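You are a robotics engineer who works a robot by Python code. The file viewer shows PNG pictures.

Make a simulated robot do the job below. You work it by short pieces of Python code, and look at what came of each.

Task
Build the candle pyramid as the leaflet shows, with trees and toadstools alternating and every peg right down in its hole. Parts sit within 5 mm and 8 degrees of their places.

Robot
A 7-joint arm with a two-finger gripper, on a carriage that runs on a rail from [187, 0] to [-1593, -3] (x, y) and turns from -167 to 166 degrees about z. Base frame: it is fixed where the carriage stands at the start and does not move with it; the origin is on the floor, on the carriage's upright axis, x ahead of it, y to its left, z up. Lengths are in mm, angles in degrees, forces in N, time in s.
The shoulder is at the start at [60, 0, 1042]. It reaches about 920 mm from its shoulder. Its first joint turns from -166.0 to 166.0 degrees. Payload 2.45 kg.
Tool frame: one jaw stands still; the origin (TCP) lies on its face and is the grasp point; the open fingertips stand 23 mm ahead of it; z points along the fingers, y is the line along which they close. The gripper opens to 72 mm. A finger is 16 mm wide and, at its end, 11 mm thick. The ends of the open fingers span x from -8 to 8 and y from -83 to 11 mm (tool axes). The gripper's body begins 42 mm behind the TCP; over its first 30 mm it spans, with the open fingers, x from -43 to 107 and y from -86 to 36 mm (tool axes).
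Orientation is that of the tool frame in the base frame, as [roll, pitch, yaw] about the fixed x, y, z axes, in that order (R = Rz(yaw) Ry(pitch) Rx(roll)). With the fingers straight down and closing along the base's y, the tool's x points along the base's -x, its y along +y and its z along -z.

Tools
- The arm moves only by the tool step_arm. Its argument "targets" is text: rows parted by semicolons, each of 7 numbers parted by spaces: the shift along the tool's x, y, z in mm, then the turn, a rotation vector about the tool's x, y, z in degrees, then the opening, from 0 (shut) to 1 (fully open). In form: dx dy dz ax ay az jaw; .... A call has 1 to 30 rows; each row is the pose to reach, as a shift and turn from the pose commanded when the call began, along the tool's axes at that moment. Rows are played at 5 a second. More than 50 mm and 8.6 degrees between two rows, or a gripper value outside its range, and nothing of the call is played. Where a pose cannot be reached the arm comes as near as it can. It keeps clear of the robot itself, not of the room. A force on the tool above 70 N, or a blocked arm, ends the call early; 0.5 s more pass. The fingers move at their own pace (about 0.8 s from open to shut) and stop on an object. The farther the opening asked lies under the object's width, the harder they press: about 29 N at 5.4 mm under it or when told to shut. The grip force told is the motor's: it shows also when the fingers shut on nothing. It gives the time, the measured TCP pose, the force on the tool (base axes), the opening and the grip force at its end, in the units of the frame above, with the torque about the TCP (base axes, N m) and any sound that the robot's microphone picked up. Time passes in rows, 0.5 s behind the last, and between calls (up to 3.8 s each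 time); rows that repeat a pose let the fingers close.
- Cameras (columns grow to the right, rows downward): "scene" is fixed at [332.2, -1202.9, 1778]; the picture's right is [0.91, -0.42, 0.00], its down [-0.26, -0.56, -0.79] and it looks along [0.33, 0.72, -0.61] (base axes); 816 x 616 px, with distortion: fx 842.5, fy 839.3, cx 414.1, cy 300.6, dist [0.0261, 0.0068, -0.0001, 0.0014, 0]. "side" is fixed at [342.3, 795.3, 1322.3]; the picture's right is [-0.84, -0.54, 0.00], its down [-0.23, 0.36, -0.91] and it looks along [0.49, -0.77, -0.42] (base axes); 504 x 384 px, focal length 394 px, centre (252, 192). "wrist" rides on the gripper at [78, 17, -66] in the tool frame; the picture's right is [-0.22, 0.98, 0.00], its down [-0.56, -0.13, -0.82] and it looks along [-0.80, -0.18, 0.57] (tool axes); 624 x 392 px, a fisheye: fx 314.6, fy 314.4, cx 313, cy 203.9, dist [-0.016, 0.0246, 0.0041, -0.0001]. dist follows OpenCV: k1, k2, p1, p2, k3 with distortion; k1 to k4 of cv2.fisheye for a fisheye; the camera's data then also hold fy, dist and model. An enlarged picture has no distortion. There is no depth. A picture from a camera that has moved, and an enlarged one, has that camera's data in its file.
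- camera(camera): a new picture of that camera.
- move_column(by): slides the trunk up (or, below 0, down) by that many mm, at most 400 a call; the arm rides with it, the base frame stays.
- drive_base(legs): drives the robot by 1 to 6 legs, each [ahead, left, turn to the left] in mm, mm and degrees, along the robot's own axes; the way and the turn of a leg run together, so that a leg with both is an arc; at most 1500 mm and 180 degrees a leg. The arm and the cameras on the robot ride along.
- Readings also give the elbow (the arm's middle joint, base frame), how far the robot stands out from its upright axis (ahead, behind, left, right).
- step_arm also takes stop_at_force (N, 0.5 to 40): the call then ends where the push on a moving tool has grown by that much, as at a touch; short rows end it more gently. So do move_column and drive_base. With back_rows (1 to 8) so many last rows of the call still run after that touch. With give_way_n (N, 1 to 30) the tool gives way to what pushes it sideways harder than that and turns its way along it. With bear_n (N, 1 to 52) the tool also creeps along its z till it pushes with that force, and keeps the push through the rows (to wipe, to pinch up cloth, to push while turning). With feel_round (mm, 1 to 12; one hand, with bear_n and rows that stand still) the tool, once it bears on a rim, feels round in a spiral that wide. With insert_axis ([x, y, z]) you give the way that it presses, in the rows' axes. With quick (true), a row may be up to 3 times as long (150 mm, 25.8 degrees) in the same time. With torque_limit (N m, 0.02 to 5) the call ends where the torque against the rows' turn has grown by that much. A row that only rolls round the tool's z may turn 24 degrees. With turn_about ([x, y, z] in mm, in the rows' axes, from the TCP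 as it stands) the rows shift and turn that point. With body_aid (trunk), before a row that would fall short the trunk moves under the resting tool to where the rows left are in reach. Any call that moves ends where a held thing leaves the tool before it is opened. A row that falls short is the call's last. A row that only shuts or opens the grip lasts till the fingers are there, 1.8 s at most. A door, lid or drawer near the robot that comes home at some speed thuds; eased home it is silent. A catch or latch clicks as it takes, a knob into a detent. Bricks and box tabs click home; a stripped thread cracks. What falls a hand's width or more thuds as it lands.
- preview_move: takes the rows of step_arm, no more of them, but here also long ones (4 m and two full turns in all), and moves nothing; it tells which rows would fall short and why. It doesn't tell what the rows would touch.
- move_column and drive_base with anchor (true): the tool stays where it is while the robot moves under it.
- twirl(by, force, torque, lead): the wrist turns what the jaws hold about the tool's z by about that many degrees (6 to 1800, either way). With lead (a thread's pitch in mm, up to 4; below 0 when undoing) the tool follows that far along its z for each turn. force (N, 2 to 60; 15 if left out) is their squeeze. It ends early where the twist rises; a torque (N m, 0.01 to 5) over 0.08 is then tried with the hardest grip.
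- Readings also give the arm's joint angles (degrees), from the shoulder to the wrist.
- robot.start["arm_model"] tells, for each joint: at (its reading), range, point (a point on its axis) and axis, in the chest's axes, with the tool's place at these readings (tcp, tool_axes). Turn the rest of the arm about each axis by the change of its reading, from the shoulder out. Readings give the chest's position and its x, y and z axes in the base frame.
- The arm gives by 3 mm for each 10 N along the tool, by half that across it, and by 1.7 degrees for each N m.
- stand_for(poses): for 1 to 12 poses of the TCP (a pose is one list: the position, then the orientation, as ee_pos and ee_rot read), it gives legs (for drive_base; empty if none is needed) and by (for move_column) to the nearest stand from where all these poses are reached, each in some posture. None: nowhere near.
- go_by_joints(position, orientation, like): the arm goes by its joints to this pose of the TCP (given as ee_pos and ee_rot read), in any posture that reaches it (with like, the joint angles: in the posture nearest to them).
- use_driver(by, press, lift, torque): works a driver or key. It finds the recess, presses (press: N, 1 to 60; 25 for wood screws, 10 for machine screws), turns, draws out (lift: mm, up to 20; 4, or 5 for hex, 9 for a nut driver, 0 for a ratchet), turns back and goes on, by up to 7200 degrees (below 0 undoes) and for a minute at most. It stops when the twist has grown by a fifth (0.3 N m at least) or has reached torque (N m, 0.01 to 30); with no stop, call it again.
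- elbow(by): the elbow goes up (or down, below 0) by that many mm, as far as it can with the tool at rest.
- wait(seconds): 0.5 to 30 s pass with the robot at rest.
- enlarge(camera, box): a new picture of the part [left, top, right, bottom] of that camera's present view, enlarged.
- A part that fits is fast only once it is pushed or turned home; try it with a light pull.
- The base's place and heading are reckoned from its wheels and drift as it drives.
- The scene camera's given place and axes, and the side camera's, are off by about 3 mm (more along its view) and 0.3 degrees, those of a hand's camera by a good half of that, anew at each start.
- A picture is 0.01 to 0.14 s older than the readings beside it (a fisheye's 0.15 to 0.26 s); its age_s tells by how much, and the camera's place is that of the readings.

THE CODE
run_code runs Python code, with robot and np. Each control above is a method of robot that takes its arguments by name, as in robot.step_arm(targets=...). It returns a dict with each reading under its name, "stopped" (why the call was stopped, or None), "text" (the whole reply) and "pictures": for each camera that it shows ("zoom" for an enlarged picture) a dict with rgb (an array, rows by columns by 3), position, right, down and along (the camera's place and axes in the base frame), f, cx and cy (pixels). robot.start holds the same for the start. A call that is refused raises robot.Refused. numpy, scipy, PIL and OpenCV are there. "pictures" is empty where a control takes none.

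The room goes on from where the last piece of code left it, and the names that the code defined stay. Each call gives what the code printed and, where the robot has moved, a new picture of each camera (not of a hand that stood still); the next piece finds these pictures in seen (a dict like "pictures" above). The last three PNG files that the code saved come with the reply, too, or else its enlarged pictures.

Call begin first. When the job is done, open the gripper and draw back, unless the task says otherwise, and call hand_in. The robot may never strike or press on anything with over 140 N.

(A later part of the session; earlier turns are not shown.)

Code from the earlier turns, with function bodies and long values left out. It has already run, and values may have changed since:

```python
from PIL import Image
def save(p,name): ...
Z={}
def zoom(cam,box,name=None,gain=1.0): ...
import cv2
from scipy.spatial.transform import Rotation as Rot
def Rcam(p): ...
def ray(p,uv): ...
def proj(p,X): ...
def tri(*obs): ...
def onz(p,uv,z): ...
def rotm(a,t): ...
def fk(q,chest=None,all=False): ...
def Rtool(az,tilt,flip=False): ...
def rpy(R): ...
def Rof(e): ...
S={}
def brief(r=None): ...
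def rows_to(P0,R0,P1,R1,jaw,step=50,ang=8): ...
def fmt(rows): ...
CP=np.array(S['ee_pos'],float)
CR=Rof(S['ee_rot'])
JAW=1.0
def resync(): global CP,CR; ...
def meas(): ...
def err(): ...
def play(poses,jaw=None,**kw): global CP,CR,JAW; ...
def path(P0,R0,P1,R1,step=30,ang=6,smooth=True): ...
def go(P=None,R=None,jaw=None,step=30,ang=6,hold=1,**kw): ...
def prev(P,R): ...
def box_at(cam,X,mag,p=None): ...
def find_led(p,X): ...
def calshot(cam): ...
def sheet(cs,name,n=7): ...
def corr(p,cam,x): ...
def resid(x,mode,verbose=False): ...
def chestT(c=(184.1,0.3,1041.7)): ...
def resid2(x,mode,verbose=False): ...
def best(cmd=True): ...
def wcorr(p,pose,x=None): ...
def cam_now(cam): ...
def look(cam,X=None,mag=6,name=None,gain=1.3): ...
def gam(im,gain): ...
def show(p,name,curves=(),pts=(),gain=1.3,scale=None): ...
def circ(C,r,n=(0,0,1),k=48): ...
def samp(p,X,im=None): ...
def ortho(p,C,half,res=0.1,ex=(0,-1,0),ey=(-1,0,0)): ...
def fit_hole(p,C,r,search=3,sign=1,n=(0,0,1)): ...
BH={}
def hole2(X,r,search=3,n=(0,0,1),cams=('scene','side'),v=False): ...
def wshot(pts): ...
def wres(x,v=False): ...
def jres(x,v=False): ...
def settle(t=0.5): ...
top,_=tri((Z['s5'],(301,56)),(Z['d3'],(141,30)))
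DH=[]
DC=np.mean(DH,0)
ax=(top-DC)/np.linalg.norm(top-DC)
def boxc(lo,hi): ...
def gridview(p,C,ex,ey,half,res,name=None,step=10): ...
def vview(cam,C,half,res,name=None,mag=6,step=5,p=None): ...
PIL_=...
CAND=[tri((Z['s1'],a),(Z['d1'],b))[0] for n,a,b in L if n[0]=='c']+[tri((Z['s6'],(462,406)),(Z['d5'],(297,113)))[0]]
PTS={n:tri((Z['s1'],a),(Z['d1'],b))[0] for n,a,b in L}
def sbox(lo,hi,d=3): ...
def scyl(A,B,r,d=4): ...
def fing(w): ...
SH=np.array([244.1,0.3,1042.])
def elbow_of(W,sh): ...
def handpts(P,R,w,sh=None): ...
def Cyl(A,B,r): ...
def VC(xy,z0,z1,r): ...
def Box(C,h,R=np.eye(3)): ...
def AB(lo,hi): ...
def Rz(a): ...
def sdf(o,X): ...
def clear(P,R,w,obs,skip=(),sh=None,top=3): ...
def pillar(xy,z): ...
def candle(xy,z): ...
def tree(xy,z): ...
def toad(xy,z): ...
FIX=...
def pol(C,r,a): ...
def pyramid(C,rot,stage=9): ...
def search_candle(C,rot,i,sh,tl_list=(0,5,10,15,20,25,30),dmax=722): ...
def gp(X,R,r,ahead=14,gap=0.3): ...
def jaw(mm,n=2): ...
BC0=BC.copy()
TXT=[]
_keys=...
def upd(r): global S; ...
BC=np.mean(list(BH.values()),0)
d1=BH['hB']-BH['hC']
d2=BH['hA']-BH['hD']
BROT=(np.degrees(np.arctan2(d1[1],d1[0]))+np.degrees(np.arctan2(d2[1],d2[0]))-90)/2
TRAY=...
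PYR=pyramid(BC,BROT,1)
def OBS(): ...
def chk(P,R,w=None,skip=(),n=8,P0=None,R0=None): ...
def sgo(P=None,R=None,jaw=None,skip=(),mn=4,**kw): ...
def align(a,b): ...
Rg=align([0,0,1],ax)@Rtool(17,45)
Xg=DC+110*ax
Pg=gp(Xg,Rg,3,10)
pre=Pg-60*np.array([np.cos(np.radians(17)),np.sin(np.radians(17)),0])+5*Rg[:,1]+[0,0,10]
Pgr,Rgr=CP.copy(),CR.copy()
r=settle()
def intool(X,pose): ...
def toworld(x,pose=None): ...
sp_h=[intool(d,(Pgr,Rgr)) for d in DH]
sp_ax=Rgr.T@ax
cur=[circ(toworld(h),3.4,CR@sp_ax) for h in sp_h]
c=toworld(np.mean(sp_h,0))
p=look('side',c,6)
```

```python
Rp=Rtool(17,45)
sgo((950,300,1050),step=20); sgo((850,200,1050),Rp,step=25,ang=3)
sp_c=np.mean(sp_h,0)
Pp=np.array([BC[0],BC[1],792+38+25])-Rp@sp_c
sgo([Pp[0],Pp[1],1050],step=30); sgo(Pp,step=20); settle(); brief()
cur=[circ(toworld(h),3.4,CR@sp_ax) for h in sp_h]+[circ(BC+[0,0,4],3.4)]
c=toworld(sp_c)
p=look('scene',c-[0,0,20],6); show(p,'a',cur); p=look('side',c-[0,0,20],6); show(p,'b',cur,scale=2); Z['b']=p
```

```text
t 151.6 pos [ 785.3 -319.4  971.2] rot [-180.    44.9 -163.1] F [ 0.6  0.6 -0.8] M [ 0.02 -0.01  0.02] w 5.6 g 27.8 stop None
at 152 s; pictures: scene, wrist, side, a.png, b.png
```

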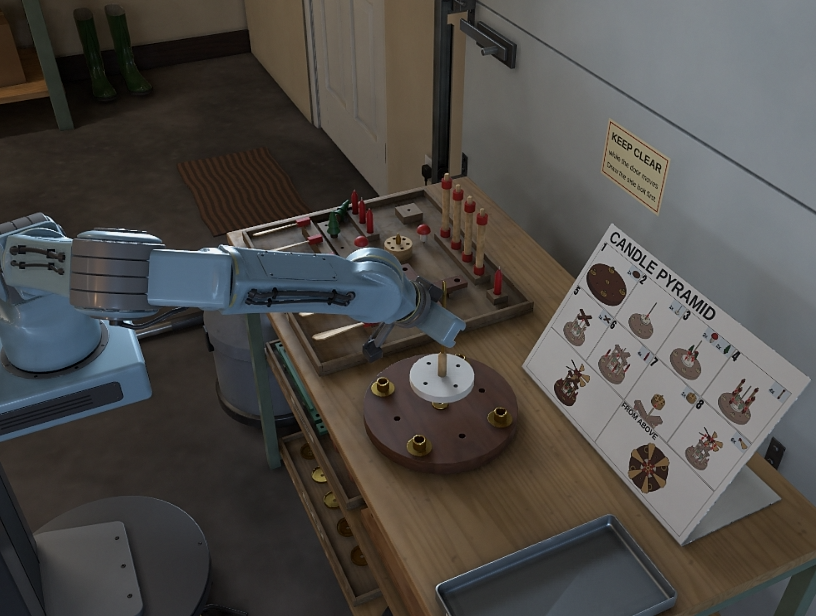

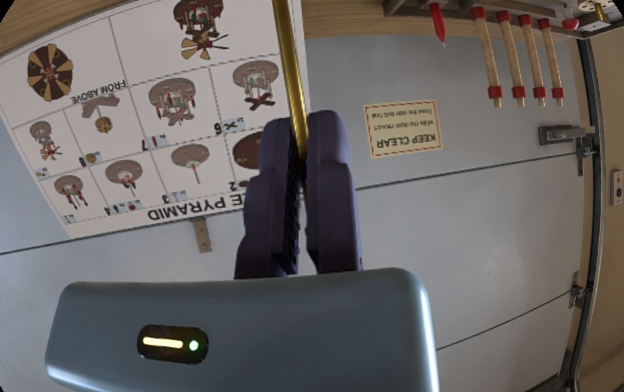

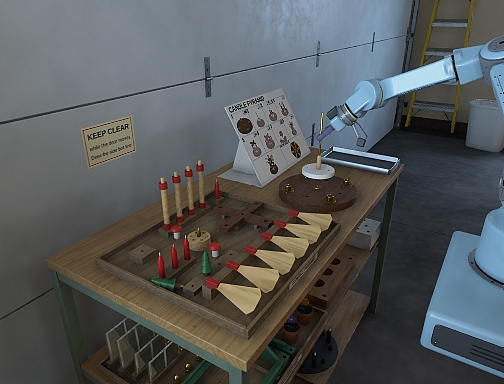

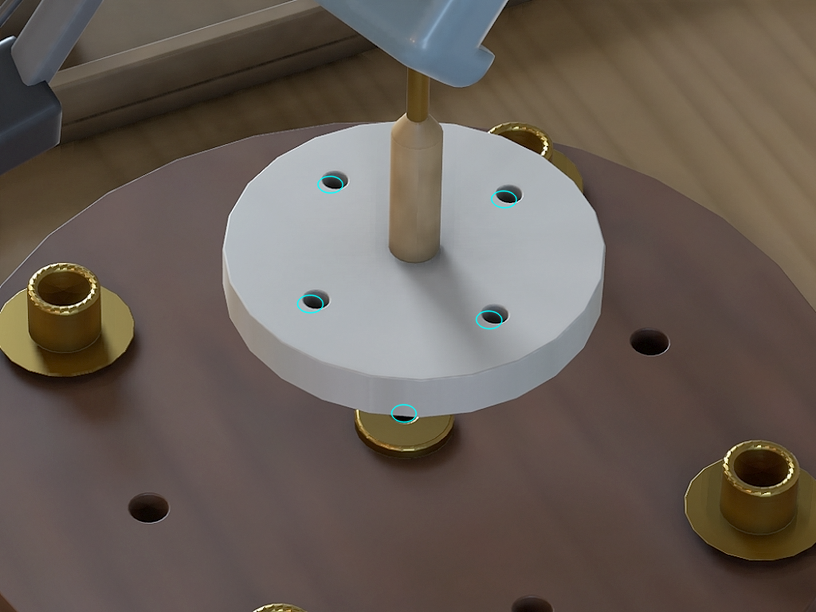

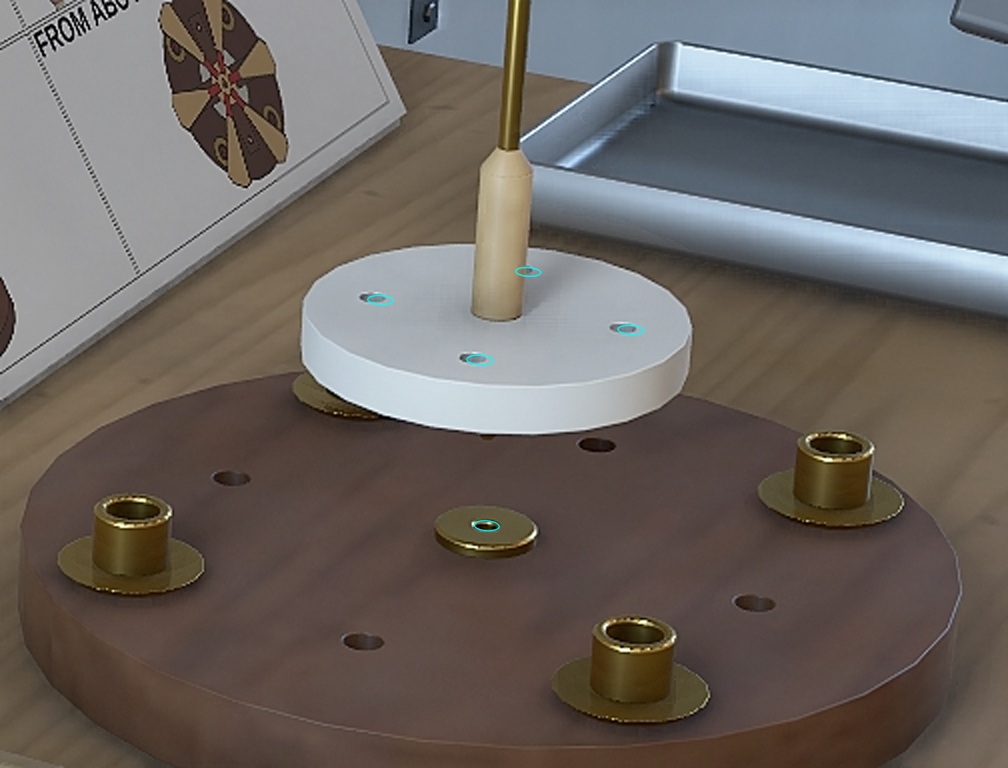

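```python
from scipy.ndimage import map_coordinates
def hand_prims(pose,w):
    P,R=pose
    bx=[((-22,-78,-77),(22,28,-42)),((-43,-36,-83),(-22,6,-50)),((-9,0,-42),(9,13.5,23)),((-9,-w-14,-54),(9,-w,23))]
    o=[Box(P+R@((np.array(a)+b)/2),(np.array(b)-a)/2,R) for a,b in bx]
    return o,[Box(P+R@np.array([91,19.5,-74]),(16,17,17),R),Cyl(P+R@np.array([0,0,-82]),P+R@np.array([0,0,-230]),44),Cyl(P+R@np.array([33,8,-88]),P+R@np.array([80,17,-75]),9),
              Cyl(P-181.6*R[:,2],S['elbow'],48)]
def visible(p,X,extra=(),pad=0.8):
    o=p['position']; d=o-X; Ln=np.linalg.norm(d,axis=1); d=d/Ln[:,None]
    a,b=p.get('hand') or hand_prims(best(),S['gripper_width']); prims=a+(b if p['cam']!='wrist' else [])+list(extra)
    t=np.r_[np.arange(1,60,1.5),np.arange(60,600,5)]; Y=X[:,None]+d[:,None]*np.minimum(t[None],Ln[:,None]-5)[...,None]; vis=np.ones(len(X),bool)
    for q in prims: vis&=sdf(q,Y.reshape(-1,3)).reshape(Y.shape[:2]).min(1)>pad
    return vis
def edges_rev(p,O,A,model):
    """points and tangents of the edges of a turned part with origin O and axis A"""
    Xs=[];Ts=[]
    for m in model:
        if m[0]=='side':
            _,s0,r0,s1,r1=m; n=max(3,int(abs(s1-s0)/1.5)); al=np.arctan2(r0-r1,s1-s0)
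            for s,r in zip(np.linspace(s0,s1,n),np.linspace(r0,r1,n)):
                C=O+s*A; v=p['position']-C; va=v@A; vp=v-va*A; Lp=np.linalg.norm(vp); e=vp/Lp; f=np.cross(A,e)
                c=(r-np.tan(al)*va)/Lp
                if abs(c)>=1: continue
                for sg in (1,-1):
                    u=c*e+sg*np.sqrt(1-c*c)*f; Xs.append(C+r*u); Ts.append(np.cos(al)*A-np.sin(al)*u)
        elif m[0]=='rim':
            _,s,r,a0,a1=m[:5]; C=O+s*A+(m[5] if len(m)>5 else 0); v=p['position']-C; e=v-(v@A)*A; e/=np.linalg.norm(e); f=np.cross(A,e)
            n=max(8,int(np.radians(a1-a0)*r/(1.0 if r<20 else 3)))
            for t in np.radians(np.linspace(a0,a1,n)):
                Xs.append(C+r*(np.cos(t)*e+np.sin(t)*f)); Ts.append(-np.sin(t)*e+np.cos(t)*f)
    return np.array(Xs),np.array(Ts)
def prep(p):
    if 'lg' not in p:
        sg={'scene':1.0,'side':0.7,'wrist':1.2}[p['cam']]
        lab=cv2.cvtColor(cv2.GaussianBlur(p['rgb'].astype(np.float32)/255,(0,0),sg),cv2.COLOR_RGB2Lab); p['lg']=lab*np.array([1,1.5,1.5],np.float32)
    return p['lg']
def search(p,X,T,win):
    im=prep(p); uv=proj(p,X); tg=proj(p,X+0.1*T)-uv; tg/=np.linalg.norm(tg,axis=1)[:,None]+1e-9; nn=np.stack([-tg[:,1],tg[:,0]],1)
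    sc=np.hypot(p['f'],np.hypot(uv[:,0]-p['cx'],uv[:,1]-p['cy']))/np.linalg.norm(X-p['position'],axis=1)
    t=np.linspace(-win,win,61); G=0
    for k in (-0.3,0,0.3):
        q=uv[:,None]+nn[:,None]*(t[None]*sc[:,None])[...,None]+(k*sc[:,None]*tg)[:,None]
        G=G+np.stack([map_coordinates(im[...,c],[q[...,1],q[...,0]],order=1,mode='nearest') for c in range(3)],-1)/3
    g=np.linalg.norm(np.gradient(G,t[1]-t[0],axis=1),axis=2); g=cv2.GaussianBlur(g.astype(np.float32),(0,0),sigmaX=max(0.8,0.15/(t[1]-t[0])),sigmaY=0.01)
    k=np.argmax(g*np.exp(-t**2/(2*(0.8*win)**2)),1); ii=np.arange(len(k))
    for _ in range(8):
        k=np.clip(k,1,59); k=k+(g[ii,k+1]>g[ii,k])*1-((g[ii,k-1]>g[ii,k])&(g[ii,k+1]<=g[ii,k]))*1
    ok=(k>0)&(k<60)&(uv[:,0]>5)&(uv[:,1]>5)&(uv[:,0]<im.shape[1]-5)&(uv[:,1]<im.shape[0]-5); k=np.clip(k,1,59)
    a,b,c=g[ii,k-1],g[ii,k],g[ii,k+1]; off=t[k]+np.clip(0.5*(a-c)/(a-2*b+c-1e-9),-1,1)*(t[1]-t[0])
    return uv+nn*(off*sc)[:,None],nn,sc,np.clip(b/12,0,1)*ok
def fit_rev(pics,O,A,model,sig_t=(3,3,3),sig_a=2.,wins=(2.5,1.8,1.2,0.8,0.6),extra=(),name=None,v=True,crop=None):
    O=np.array(O,float); A=np.array(A,float)/np.linalg.norm(A); O0,A0=O.copy(),A.copy()
    for win in wins:
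        dat=[]
        for p in pics:
            X,T=edges_rev(p,O,A,model); m=visible(p,X,extra); X,T=X[m],T[m]
            if len(X)>2: dat.append((p,X)+search(p,X,T,win))
        e1=np.cross(A,[0.3,1,0.1]); e1/=np.linalg.norm(e1); e2=np.cross(A,e1)
        def mv(x): return Rot.from_rotvec(np.radians(x[3]*e1+x[4]*e2)).as_matrix()
        def res(x):
            Rm=mv(x); out=[((proj(p,O+x[:3]+(X-O)@Rm.T)-q)*nn).sum(1)/sc*w/0.25 for p,X,q,nn,sc,w in dat]
            return np.concatenate(out)
        def pri(x): return np.r_[(O+x[:3]-O0)/sig_t,np.degrees(mv(x)@A-A0)/sig_a]
        x=np.zeros(5)
        for it in range(4):
            r=res(x); J=np.stack([(res(x+1e-3*np.eye(5)[k])-r)/1e-3 for k in range(5)],1); pr=pri(x); Jp=np.stack([(pri(x+1e-3*np.eye(5)[k])-pr)/1e-3 for k in range(5)],1)
            w=1/(1+(r/(win*1.6))**2)/4
            H=J.T@(J*w[:,None])+Jp.T@Jp; x=x-np.linalg.solve(H,J.T@(r*w)+Jp.T@pr)
        A=mv(x)@A; O=O+x[:3]
    sd=np.sqrt(np.diag(np.linalg.inv(H)))
    if v: print('fit O',O,'tilt',np.degrees(A[:2]),'d',O-O0,'sd',sd,'n',[len(d[1]) for d in dat],'med',round(float(np.median(np.abs(r))*0.25),2))
    if name: drawfit(pics,O,A,model,name,extra,crop)
    return O,A
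def drawfit(pics,O,A,model,name,extra=(),crop=None,size=500):
    ims=[]
    for p in pics:
        X,T=edges_rev(p,O,A,model); uv=proj(p,X); m=visible(p,X,extra)
        uvc=np.clip(uv,0,[p['rgb'].shape[1],p['rgb'].shape[0]]); c=(uvc.min(0)+uvc.max(0))/2; h=max((uvc.max(0)-uvc.min(0)).max()*0.62,20); s=size/(2*h)
        M=np.array([[s,0,size/2-s*c[0]],[0,s,size/2-s*c[1]]]); im=cv2.warpAffine(gam(p['rgb'],1.3),M,(size,size),flags=cv2.INTER_CUBIC)
        for q in uv[m]@M[:,:2].T+M[:,2]: cv2.circle(im,(int(q[0]*16),int(q[1]*16)),12,(0,255,255),-1,cv2.LINE_AA,4)
        ims.append(im)
    Image.fromarray(np.hstack(ims)).save(name+'.png')
def M_spindle(hs=None,O=None):
    m=[('side',3,7,38,7),('side',50,3,180,3),('rim',0,7,-80,80)]
    if hs is not None: m+=[('rim',0,3.4,-180,170,h-O) for h in hs]
    return m
pics=[look('scene',toworld(sp_c)+[0,0,20],6),look('side',toworld(sp_c)+[0,0,80],5)]
O,A=fit_rev(pics,toworld(sp_c),[0,0,1],M_spindle([toworld(h) for h in sp_h],toworld(sp_c)),name='a')
hs=[hole2(toworld(h)+O-toworld(sp_c),3.4,1.5,v=True) for h in sp_h]; print(np.mean(hs,0))
print(tri((Z['b'],((487+0.5)/2-0.5,(439+0.5)/2-0.5)),(dict(Z['b'],position=Z['b']['position']+[1e3,0,0]),(250,190)))[1] if False else '')
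o,d=ray(Z['b'],(243.3,219.3)); t=((O-o)[:2]@d[:2])/(d[:2]@d[:2]); print('tip',o+t*d-O)
```

```text
fit O [ 794.92 -319.1   854.9 ] tilt [-0.89 -0.58] d [2.16 0.76 0.45] sd [0.06 0.08 0.06 0.12 0.1 ] n [169, 277] med 0.15
[ 787.07 -286.    854.62] [0.01 0.01] [(np.float64(3.4), 1.09), (np.float64(3.3), 0.35)]
[ 827.95 -311.4   854.79] [0. 0.] [(np.float64(3.5), 1.11), (np.float64(3.3), 0.3)]
[ 761.7  -326.85  854.83] [0.03 0.03] [(np.float64(3.4), 1.09), (np.float64(3.4), 0.31)]
[ 802.09 -352.61  855.16] [0.28 0.28] [(np.float64(3.4), 1.02), (np.float64(2.8), 0.1)]
[ 794.7  -319.21  854.85]

tip [ -0.23  -0.09 -37.18]
at 152 s; pictures: a.png
```

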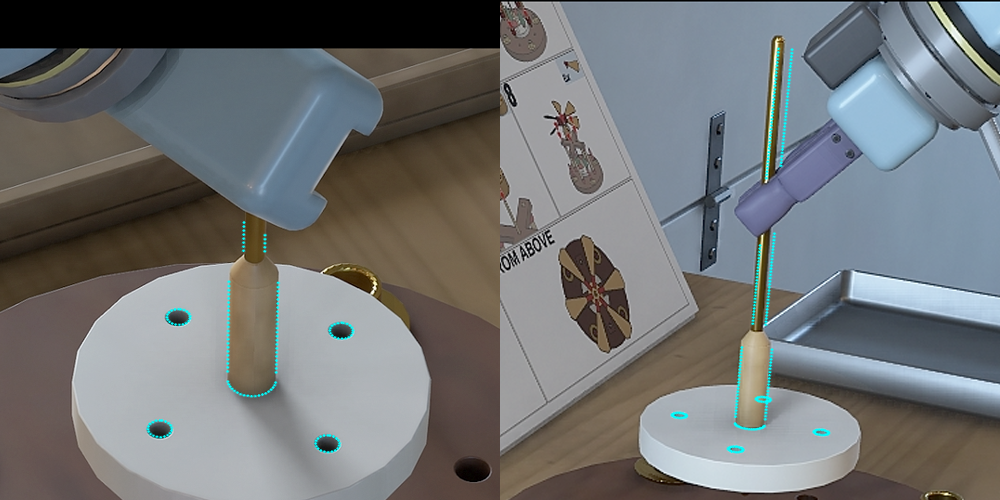

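```python
def disc_holes(hs,srch=1.5,v=False):
    ps=[look('scene',np.mean(hs,0),6),look('side',np.mean(hs,0),6)]; out=[];wt=[]
    for h in hs:
        f=[fit_hole(p,h,3.4,srch) for p in ps]; X,e=tri(*[(p,proj(p,q[0])) for p,q in zip(ps,f)]); out.append(X); wt.append(float(e[0]<0.2 and f[0][2]>0.6 and f[1][2]>0.2))
        if v: print(X,e[0].round(2),[round(float(q[2]),2) for q in f])
    out=np.array(out); wt=np.array(wt); d=((out-hs)*wt[:,None]).sum(0)/wt.sum()
    return np.array(hs)+d,out,wt
hs=np.array(hs); c=hs[:3]; c=(hs[1]+hs[2])/2; ang=np.degrees(np.arctan2(*(hs[1]-hs[2])[1::-1])); print(c,ang)
hs=np.array([np.r_[pol(c,34,ang+90*i),c[2]] for i in range(4)])
d=np.r_[BC[:2]-c[:2],792.3+38+3-c[2]]
go(CP+d,step=6); settle()
hs,_,wt=disc_holes(hs+d,v=True); print(hs.mean(0),hs.mean(0)-BC)
print(hole2(BH['hC'],5.25)-BH['hC'])
p=look('side',BC+[0,0,20],6); show(p,'a',[circ(BC+[0,0,4],3.4)],scale=2)
```

```text
[ 794.82 -319.12  854.81] 13.129249723853524
[ 826.26 -310.71  833.28] 0.04 [1.12, 0.33]
[ 785.37 -285.42  833.19] 0.0 [1.11, 0.33]
[ 759.99 -326.14  833.32] 0.02 [1.05, 0.35]
[ 800.31 -351.98  833.61] 0.36 [1.05, 0.06]
[ 793.11 -318.46  833.26] [-0.02  0.87 45.01]
[ 0.   -0.    0.01]
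at 154 s; pictures: scene, wrist, side, a.png
```

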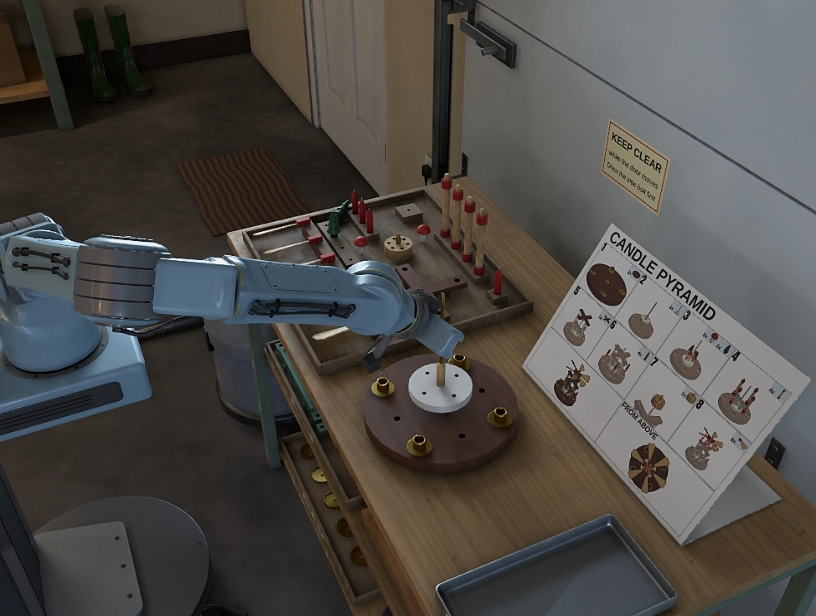

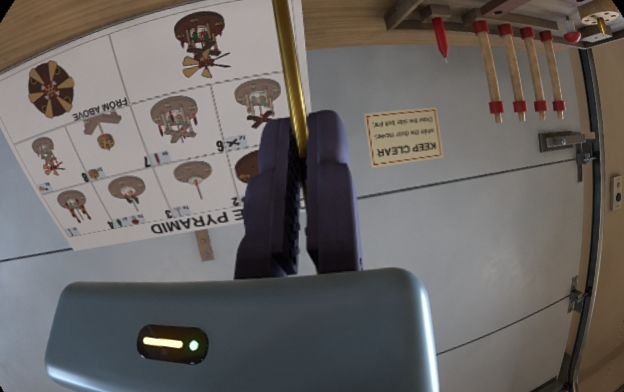

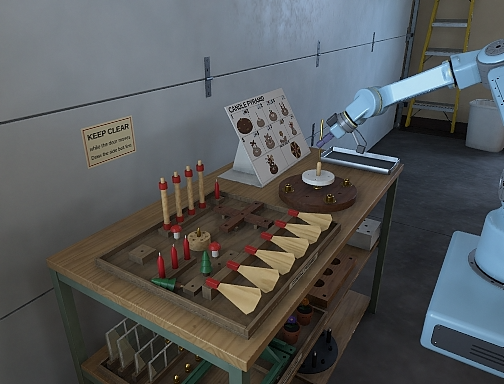

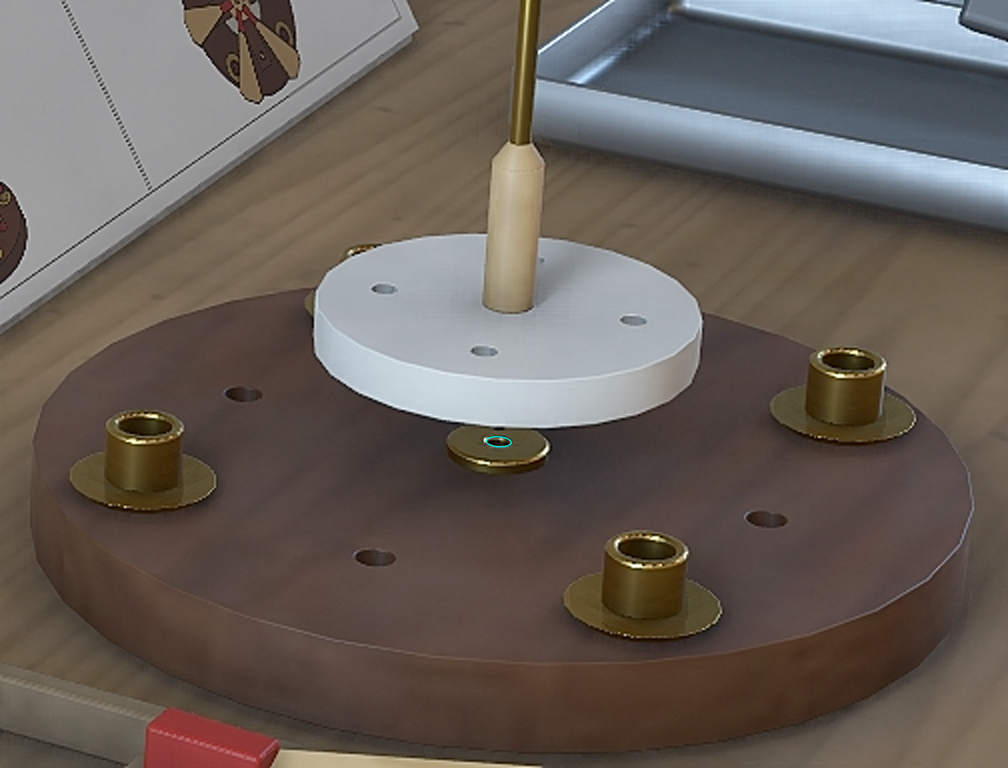

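```python
NSYNC=99
def resync():
    global CP,CR,NSYNC
    CP,CR=best(False); NSYNC=1
def refine():
    """after a stop the commanded pose is known only from readings: average later readings into it"""
    global CP,CR,NSYNC
    if NSYNC<12:
        P,R=best(False); NSYNC+=1; CP=CP+(P-CP)/NSYNC
        CR=Rot.from_rotvec(Rot.from_matrix(R@CR.T).as_rotvec()/NSYNC).as_matrix()@CR
def settle(t=0.5):
    r=upd(robot.wait(seconds=t)); refine(); return r
def down(dist,f=4,step=1.5,dirv=(0,0,-1)):
    P0=CP.copy(); n=int(np.ceil(dist/step)); dv=np.array(dirv,float)
    ps=[(P0+dv*dist*(i+1)/n,CR.copy()) for i in range(n)]
    while ps:
        r=play(ps[:30],stop_at_force=f); ps=ps[30:]
        if r['stopped']: break
    print('went',round(float((best(False)[0]-P0)@dv),2),'F',r['wrist_force'],'stop',r['stopped']); return r
go(CP+[0,-0.87,0]); settle(); hs,_,wt=disc_holes(hs+[0,-0.87,0]); print(hs.mean(0)-BC)
r=down(28,4); r=settle(); print(r['mean force']); brief()
p=look('side',BC+[0,0,20],6); show(p,'a',[circ(BC+[0,0,4],3.4)],scale=2)
```

```text
[-0.4  -0.11 44.79]
  >> stopped in row 18: the force on the tool changed by as much as was asked; the commanded pose now lies on the row's line, as far along as the tool got
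went 22.41 F [-0.3, 0.3, 0.2] stop stopped in row 18: the force on the tool changed by as much as was asked; the commanded pose now lies on the row's line, as far along as the tool got
[0.45, -0.24, 0.14]
t 159.3 pos [ 784.2 -318.5  928.8] rot [-179.9   45.  -163.1] F [ 1.5 -0.4  0.1] M [-0.02 -0.11  0.  ] w 5.7 g 27.7 stop None
at 159 s; pictures: scene, wrist, side, a.png
```

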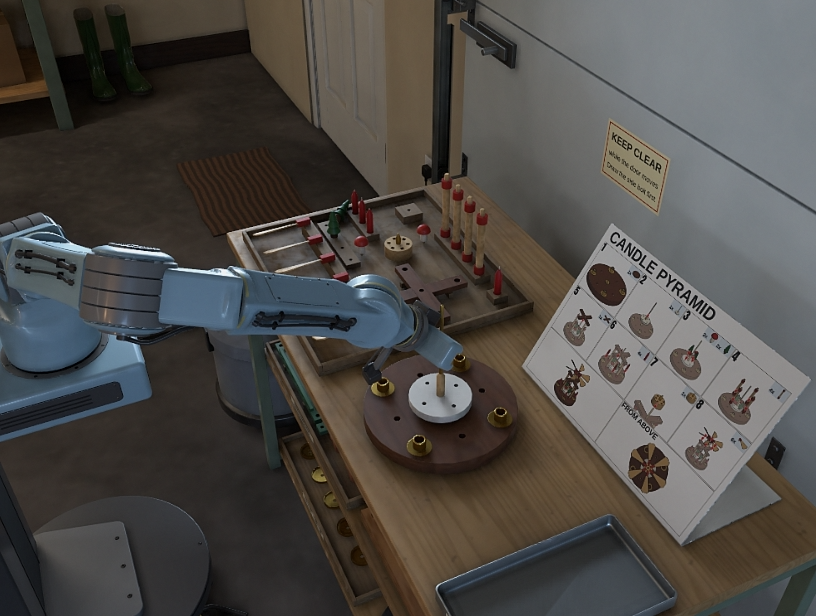

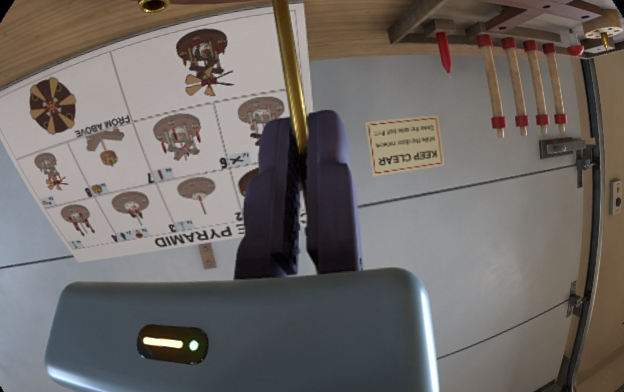

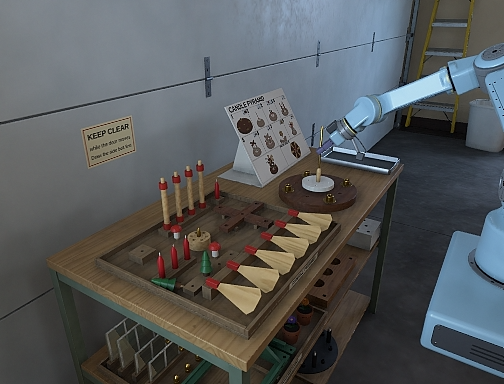

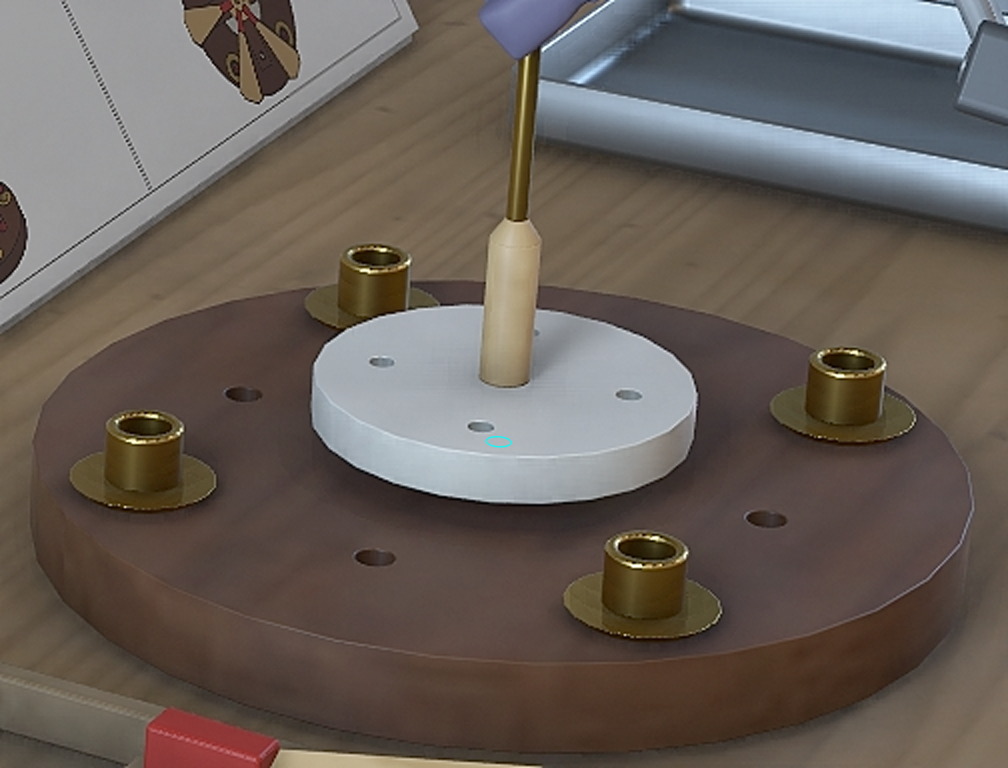

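```python
hs,_,wt=disc_holes(hs+[0,0,-22.4],v=False); print(hs.mean(0))
r=down(4,6,step=0.7); hs,_,wt=disc_holes(hs); print(hs.mean(0))
jaw(9,2); jaw(30,2)
go(CP+4*CR[:,1],step=2)
go(CP-50*np.array([np.cos(np.radians(17)),np.sin(np.radians(17)),0])+[0,0,15],step=12)
go(CP+[-60,40,80],Rtool(0,30)); settle()
hs,raw,wt=disc_holes(hs,2.5,v=True); print(hs.mean(0))
look('scene',BC+[0,0,110],4,'a'); look('side',BC+[0,0,110],4,'b'); show(Z['b'],'b',scale=2)
```

```text
[ 792.76 -319.25  811.19]
  >> stopped in row 6: the force on the tool changed by as much as was asked; the commanded pose now lies on the row's line, as far along as the tool got
went -0.17 F [0.6, -0.2, 0.1] stop stopped in row 6: the force on the tool changed by as much as was asked; the commanded pose now lies on the row's line, as far along as the tool got
[ 792.82 -319.26  811.17]
[ 826.01 -311.53  811.17] 0.02 [1.14, 0.35]
[ 785.1  -286.2   811.21] 0.03 [1.17, 0.35]
[ 759.86 -327.06  811.17] 0.04 [1.02, 0.36]
[ 800.17 -352.85  811.35] 0.4 [1.04, 0.06]
[ 792.9  -319.3   811.18]
at 168 s; pictures: scene, wrist, side, a.png, b.png
```

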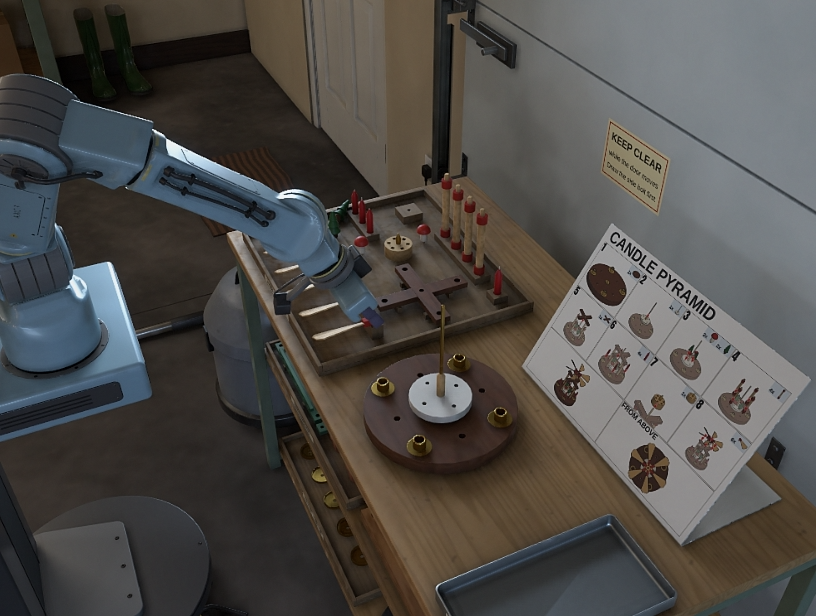

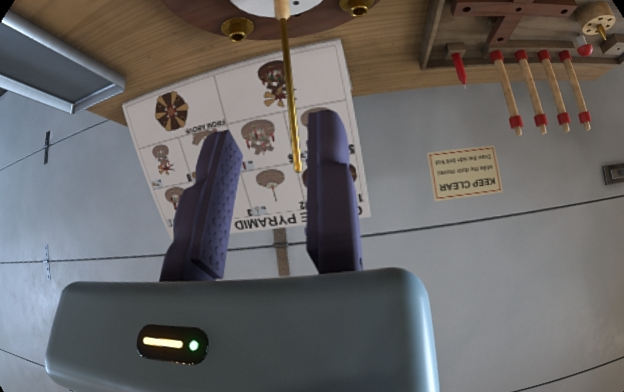

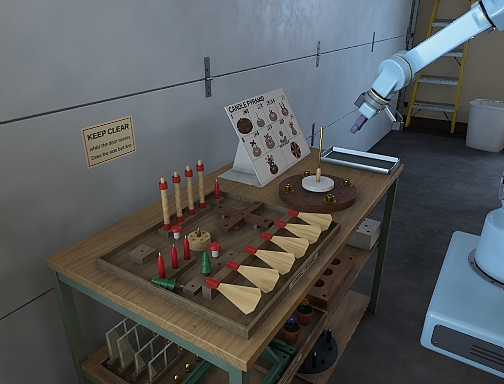

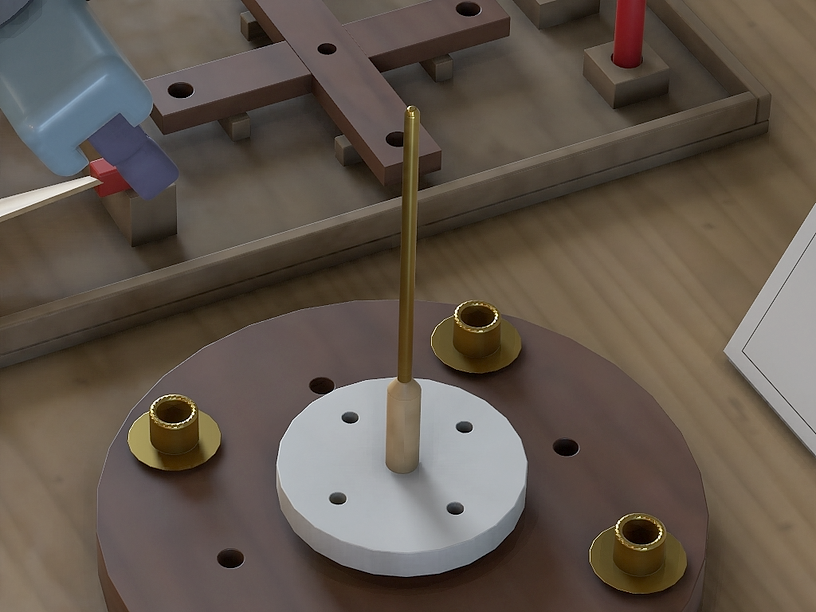

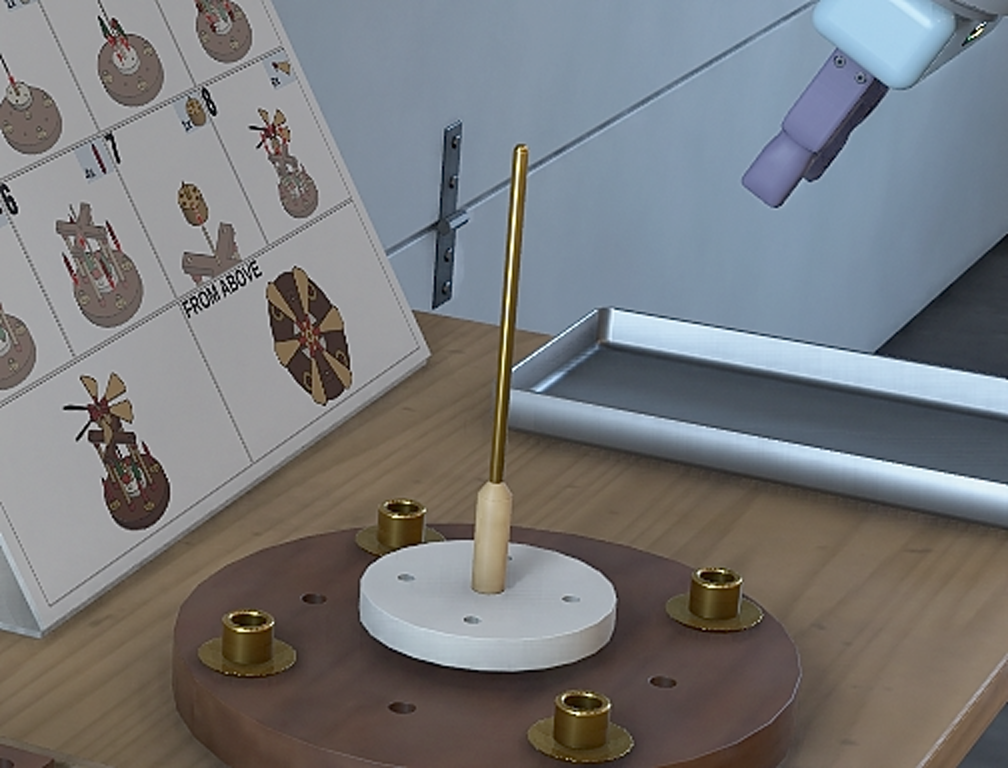

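```python
DHs=hs.copy(); DCs=hs.mean(0)
PYR=pyramid(BC,BROT,1); PYR['spindle']=[VC(DCs,799,811.2,51),VC(DCs,811,857,7),VC(DCs,811,997,3.5)]
def scan(X,r,ahead,w,tls,skip=(),azs=range(-180,180,10),flips=(False,),obs=None,dmax=718,top=4):
    obs=obs or OBS(); out={}
    for tl in tls:
        res=[]
        for az in azs:
            for fl in flips:
                R=Rtool(az,tl,fl); P=gp(X,R,r,ahead)
                if np.linalg.norm(P-181.6*R[:,2]-SH)>dmax: continue
                d,c=clear(P,R,w,obs,skip,top=1); res.append((c[0][0] if c else 30,az,fl,d,c[0][1:] if c else ''))
        res.sort(key=lambda r:-r[0]); print(' tl',tl,res[:top]); out[tl]=res
    return out
for n in ['toadA','toadB']:
    print(n); scan(np.r_[PTS[n+'_peg'][:2],800],15,15,38,(15,20,25,30),skip=(n,),azs=range(-90,100,10),top=3)
print('tree0'); scan(np.r_[PTS['tree'][:2],796],15,15,38,(15,20,25,30),skip=('tree0',),azs=range(-120,130,10),top=3)
for i in range(4):
    print('hole',i); scan(np.r_[DHs[i][:2],811.2+23],15,15,36,(15,20,25),azs=range(-150,120,10),top=3)
```

```text
toadA
 tl 15 [(15.1, 0, False, 585, ('fix', 'racks')), (12.0, 10, False, 580, ('fix', 'racks')), (11.3, -10, False, 591, ('mov', 'racks'))]
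 tl 20 [(9.3, -70, False, 643, ('mov', 'racks')), (9.3, -60, False, 631, ('mov', 'racks')), (9.3, 90, False, 601, ('fix', 'racks'))]
 tl 25 [(8.9, -70, False, 644, ('mov', 'racks')), (8.9, -60, False, 629, ('mov', 'racks')), (8.9, 90, False, 599, ('fix', 'racks'))]
 tl 30 [(8.5, -70, False, 645, ('mov', 'racks')), (8.5, -60, False, 628, ('mov', 'racks')), (8.5, 90, False, 598, ('fix', 'racks'))]
toadB
 tl 15 [(12.1, 0, False, 713, ('cam', 'C3')), (9.3, 10, False, 709, ('body', 'P1')), (6.7, 20, False, 707, ('body', 'P1'))]
 tl 20 [(15.9, 10, False, 694, ('body', 'P1')), (12.8, 20, False, 691, ('body', 'P1')), (11.9, 0, False, 698, ('cam', 'C3'))]
 tl 25 [(10.1, 30, False, 677, ('mov', 'P1')), (5.0, 0, False, 683, ('cam', 'toadA')), (5.0, 10, False, 678, ('cam', 'toadA'))]
 tl 30 [(9.8, 30, False, 664, ('mov', 'P1')), (4.1, 40, False, 669, ('mov', 'P1')), (-0.1, 50, False, 677, ('mov', 'P1'))]
tree0
 tl 15 [(5.8, -10, False, 589, ('fix', 'racks')), (5.8, 0, False, 582, ('fix', 'racks')), (5.8, 10, False, 577, ('fix', 'racks'))]
 tl 20 [(2.1, -10, False, 577, ('cam', 'blades')), (2.1, 0, False, 568, ('cam', 'blades')), (2.1, 10, False, 562, ('cam', 'blades'))]
 tl 25 [(-1.7, 100, False, 596, ('fix', 'racks')), (-2.1, 120, False, 625, ('fix', 'racks')), (-2.4, 110, False, 610, ('fix', 'racks'))]
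 tl 30 [(-2.3, 120, False, 630, ('fix', 'racks')), (-2.4, 100, False, 596, ('cam', 'blades')), (-2.5, 110, False, 613, ('fix', 'racks'))]
hole 0
 tl 15 [(4.3, -150, False, 701, ('body', 'spindle')), (2.3, -140, False, 695, ('body', 'spindle')), (1.3, -110, False, 670, ('mov', 'spindle'))]
 tl 20 [(10.9, -150, False, 711, ('body', 'spindle')), (8.7, -140, False, 702, ('body', 'spindle')), (5.5, -130, False, 692, ('body', 'spindle'))]
 tl 25 [(12.2, -140, False, 710, ('fix', 'spindle')), (9.1, -130, False, 697, ('mov', 'spindle')), (5.2, -120, False, 684, ('mov', 'spindle'))]
hole 1
 tl 15 [(5.7, -80, False, 595, ('body', 'spindle')), (5.6, -70, False, 587, ('body', 'spindle')), (5.1, -90, False, 604, ('body', 'spindle'))]
 tl 20 [(12.3, -80, False, 587, ('body', 'spindle')), (12.1, -70, False, 576, ('body', 'spindle')), (11.5, -90, False, 598, ('body', 'spindle'))]
 tl 25 [(12.2, -100, False, 608, ('fix', 'spindle')), (12.2, -90, False, 593, ('fix', 'spindle')), (12.2, -80, False, 579, ('fix', 'spindle'))]
hole 2
 tl 15 [(5.7, 10, False, 564, ('body', 'spindle')), (5.6, 20, False, 569, ('body', 'spindle')), (5.1, 0, False, 560, ('body', 'spindle'))]
 tl 20 [(12.3, 10, False, 552, ('body', 'spindle')), (12.1, 20, False, 560, ('body', 'spindle')), (11.5, 0, False, 547, ('body', 'spindle'))]
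 tl 25 [(12.2, -10, False, 529, ('fix', 'spindle')), (12.2, 0, False, 534, ('fix', 'spindle')), (12.2, 10, False, 542, ('fix', 'spindle'))]
hole 3
 tl 15 [(5.7, 100, False, 684, ('body', 'spindle')), (5.6, 110, False, 691, ('body', 'spindle')), (5.1, 90, False, 675, ('body', 'spindle'))]
 tl 20 [(12.3, 100, False, 696, ('body', 'spindle')), (12.1, 110, False, 705, ('body', 'spindle')), (11.5, 90, False, 685, ('body', 'spindle'))]
 tl 25 [(12.2, 80, False, 682, ('fix', 'spindle')), (12.2, 90, False, 695, ('fix', 'spindle')), (12.2, 100, False, 708, ('fix', 'spindle'))]
at 168 s; pictures: none, as the robot has not moved
```

```python
go((600,-100,1120),Rtool(0,10)); settle()
look('scene',(720,288,800),6,'a'); look('side',(720,288,800),5,'b'); show(Z['b'],'b',scale=2)
```

```text
at 171 s; pictures: scene, wrist, side, a.png, b.png
```

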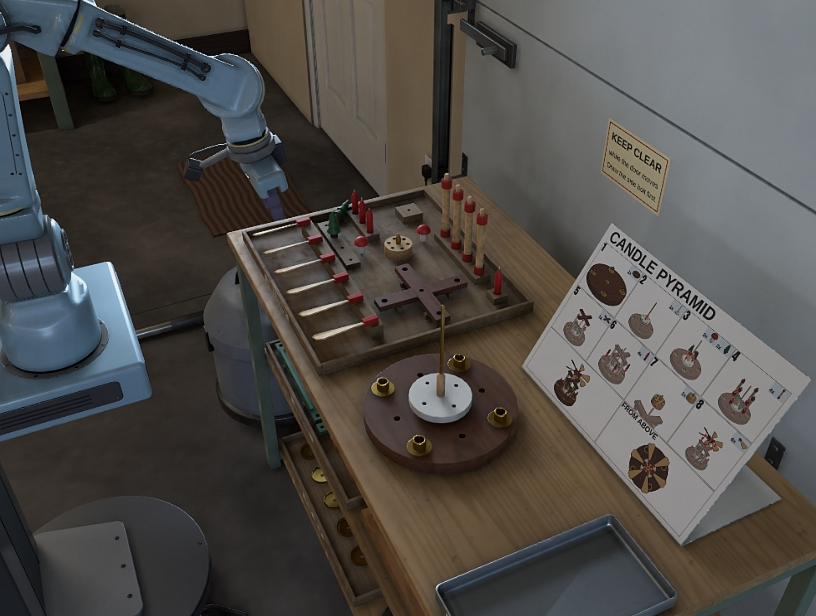

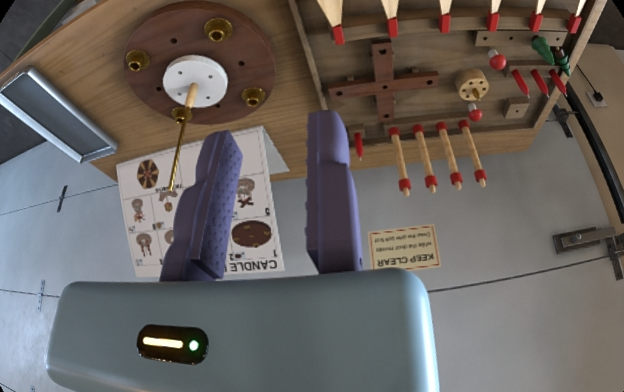

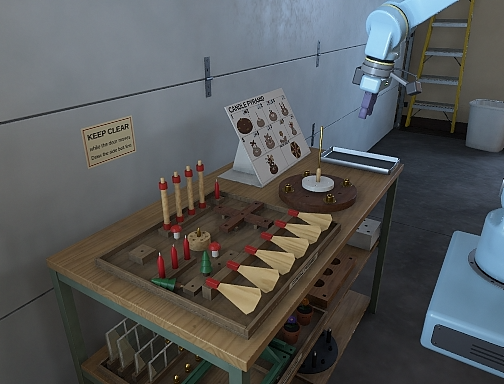

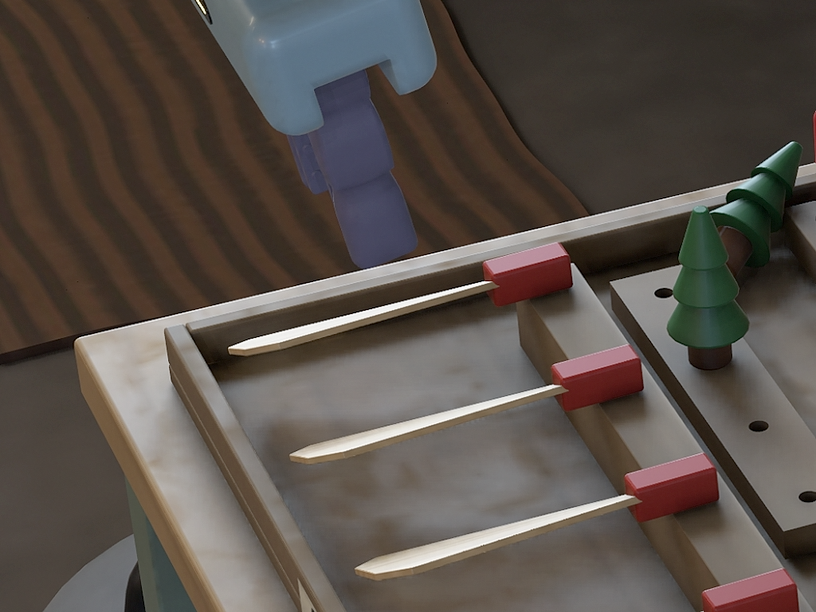

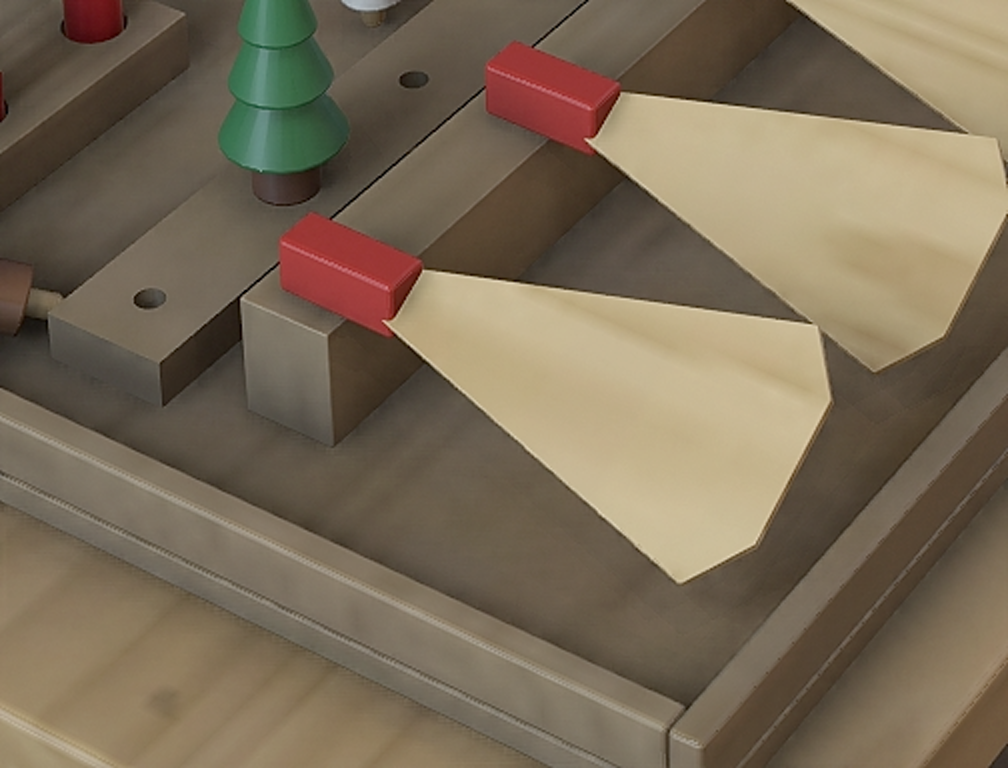

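```python
h2=lambda uv:((uv[0]+0.5)/2-0.5,(uv[1]+0.5)/2-0.5)
for n,a,b in [('hi outer',(271,347),(818,324)),('tip hi',(243,351),(833,402)),('tip lo',(229,348),(757,544)),('lo outer',(246,340),(681,583)),('root hi',(498,286),(424,268)),('root lo',(479,282),(383,319)),
  ('b-x+y',(483,262),(391,293)),('b-x-y',(495,275),(422,261)),('b+x+y',(559,243),(279,241)),('b+x-y',(570,255),(313,212)),('rack +x+y',(573,263),(241,298)),('rack -x+y',(516,280),(327,333))]:
    print(n,*tri((Z['a'],a),(Z['b'],h2(b))))
M_toad=[('side',2,8,12,8),('rim',0,8,-80,80),('rim',21,15,-88,88),('side',21,15,25,14.5),('side',25,14.5,33,10),('side',33,10,37,4)]
M_tree=[('side',1,8,6,8),('rim',0,8,-80,80),('rim',14.5,15,-88,88),('side',15.5,14.5,26,9),('rim',30,12,-88,88),('side',31,11.6,40,7.8),('rim',44,9,-88,88),('side',45,8.7,63,2.8)]
for n,X,M,nm in [('toadA',np.r_[PTS['toadA_peg'][:2],777],M_toad,'a'),('toadB',np.r_[PTS['toadB_peg'][:2],777],M_toad,'b'),('tree0',np.r_[PTS['tree'][:2],780.2],M_tree,'c')]:
    pics=[look(c,X+[0,0,20],6) for c in ('scene','side')]
    O,A=fit_rev(pics,X,[0,0,1],M,sig_a=0.5,name=nm)
```

```text
hi outer [663.55 256.41 817.52] [1.35 1.35]
tip hi [654.73 267.35 810.62] [0.12 0.12]
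tip lo [655.6  294.7  795.03] [0.47 0.47]
lo outer [665.11 306.43 789.21] [0.05 0.05]
root hi [750.67 273.86 807.83] [0.28 0.28]
root lo [749.21 287.94 803.25] [1.53 1.53]
b-x+y [749.52 286.84 810.65] [0.47 0.47]
b-x-y [750.13 275.58 811.31] [0.68 0.68]
b+x+y [778.64 286.58 811.42] [0.14 0.14]
b+x-y [778.66 275.58 812.21] [0.61 0.61]
rack +x+y [785.02 292.42 797.82] [0.13 0.13]
rack -x+y [762.87 291.33 797.26] [0.09 0.09]
fit O [849.7  163.47 778.38] tilt [ 0.25 -0.  ] d [0.   0.62 1.38] sd [0.15 0.19 0.09 0.32 0.33] n [102, 102] med 0.19
fit O [986.68 149.64 778.37] tilt [0.29 0.08] d [-0.37 -0.04  1.37] sd [0.15 0.18 0.09 0.31 0.32] n [102, 102] med 0.17
fit O [816.92 238.1  779.88] tilt [-0.26  0.15] d [ 0.31  0.56 -0.32] sd [0.11 0.14 0.06 0.21 0.17] n [187, 187] med 0.12
at 171 s; pictures: a.png, b.png, c.png
```

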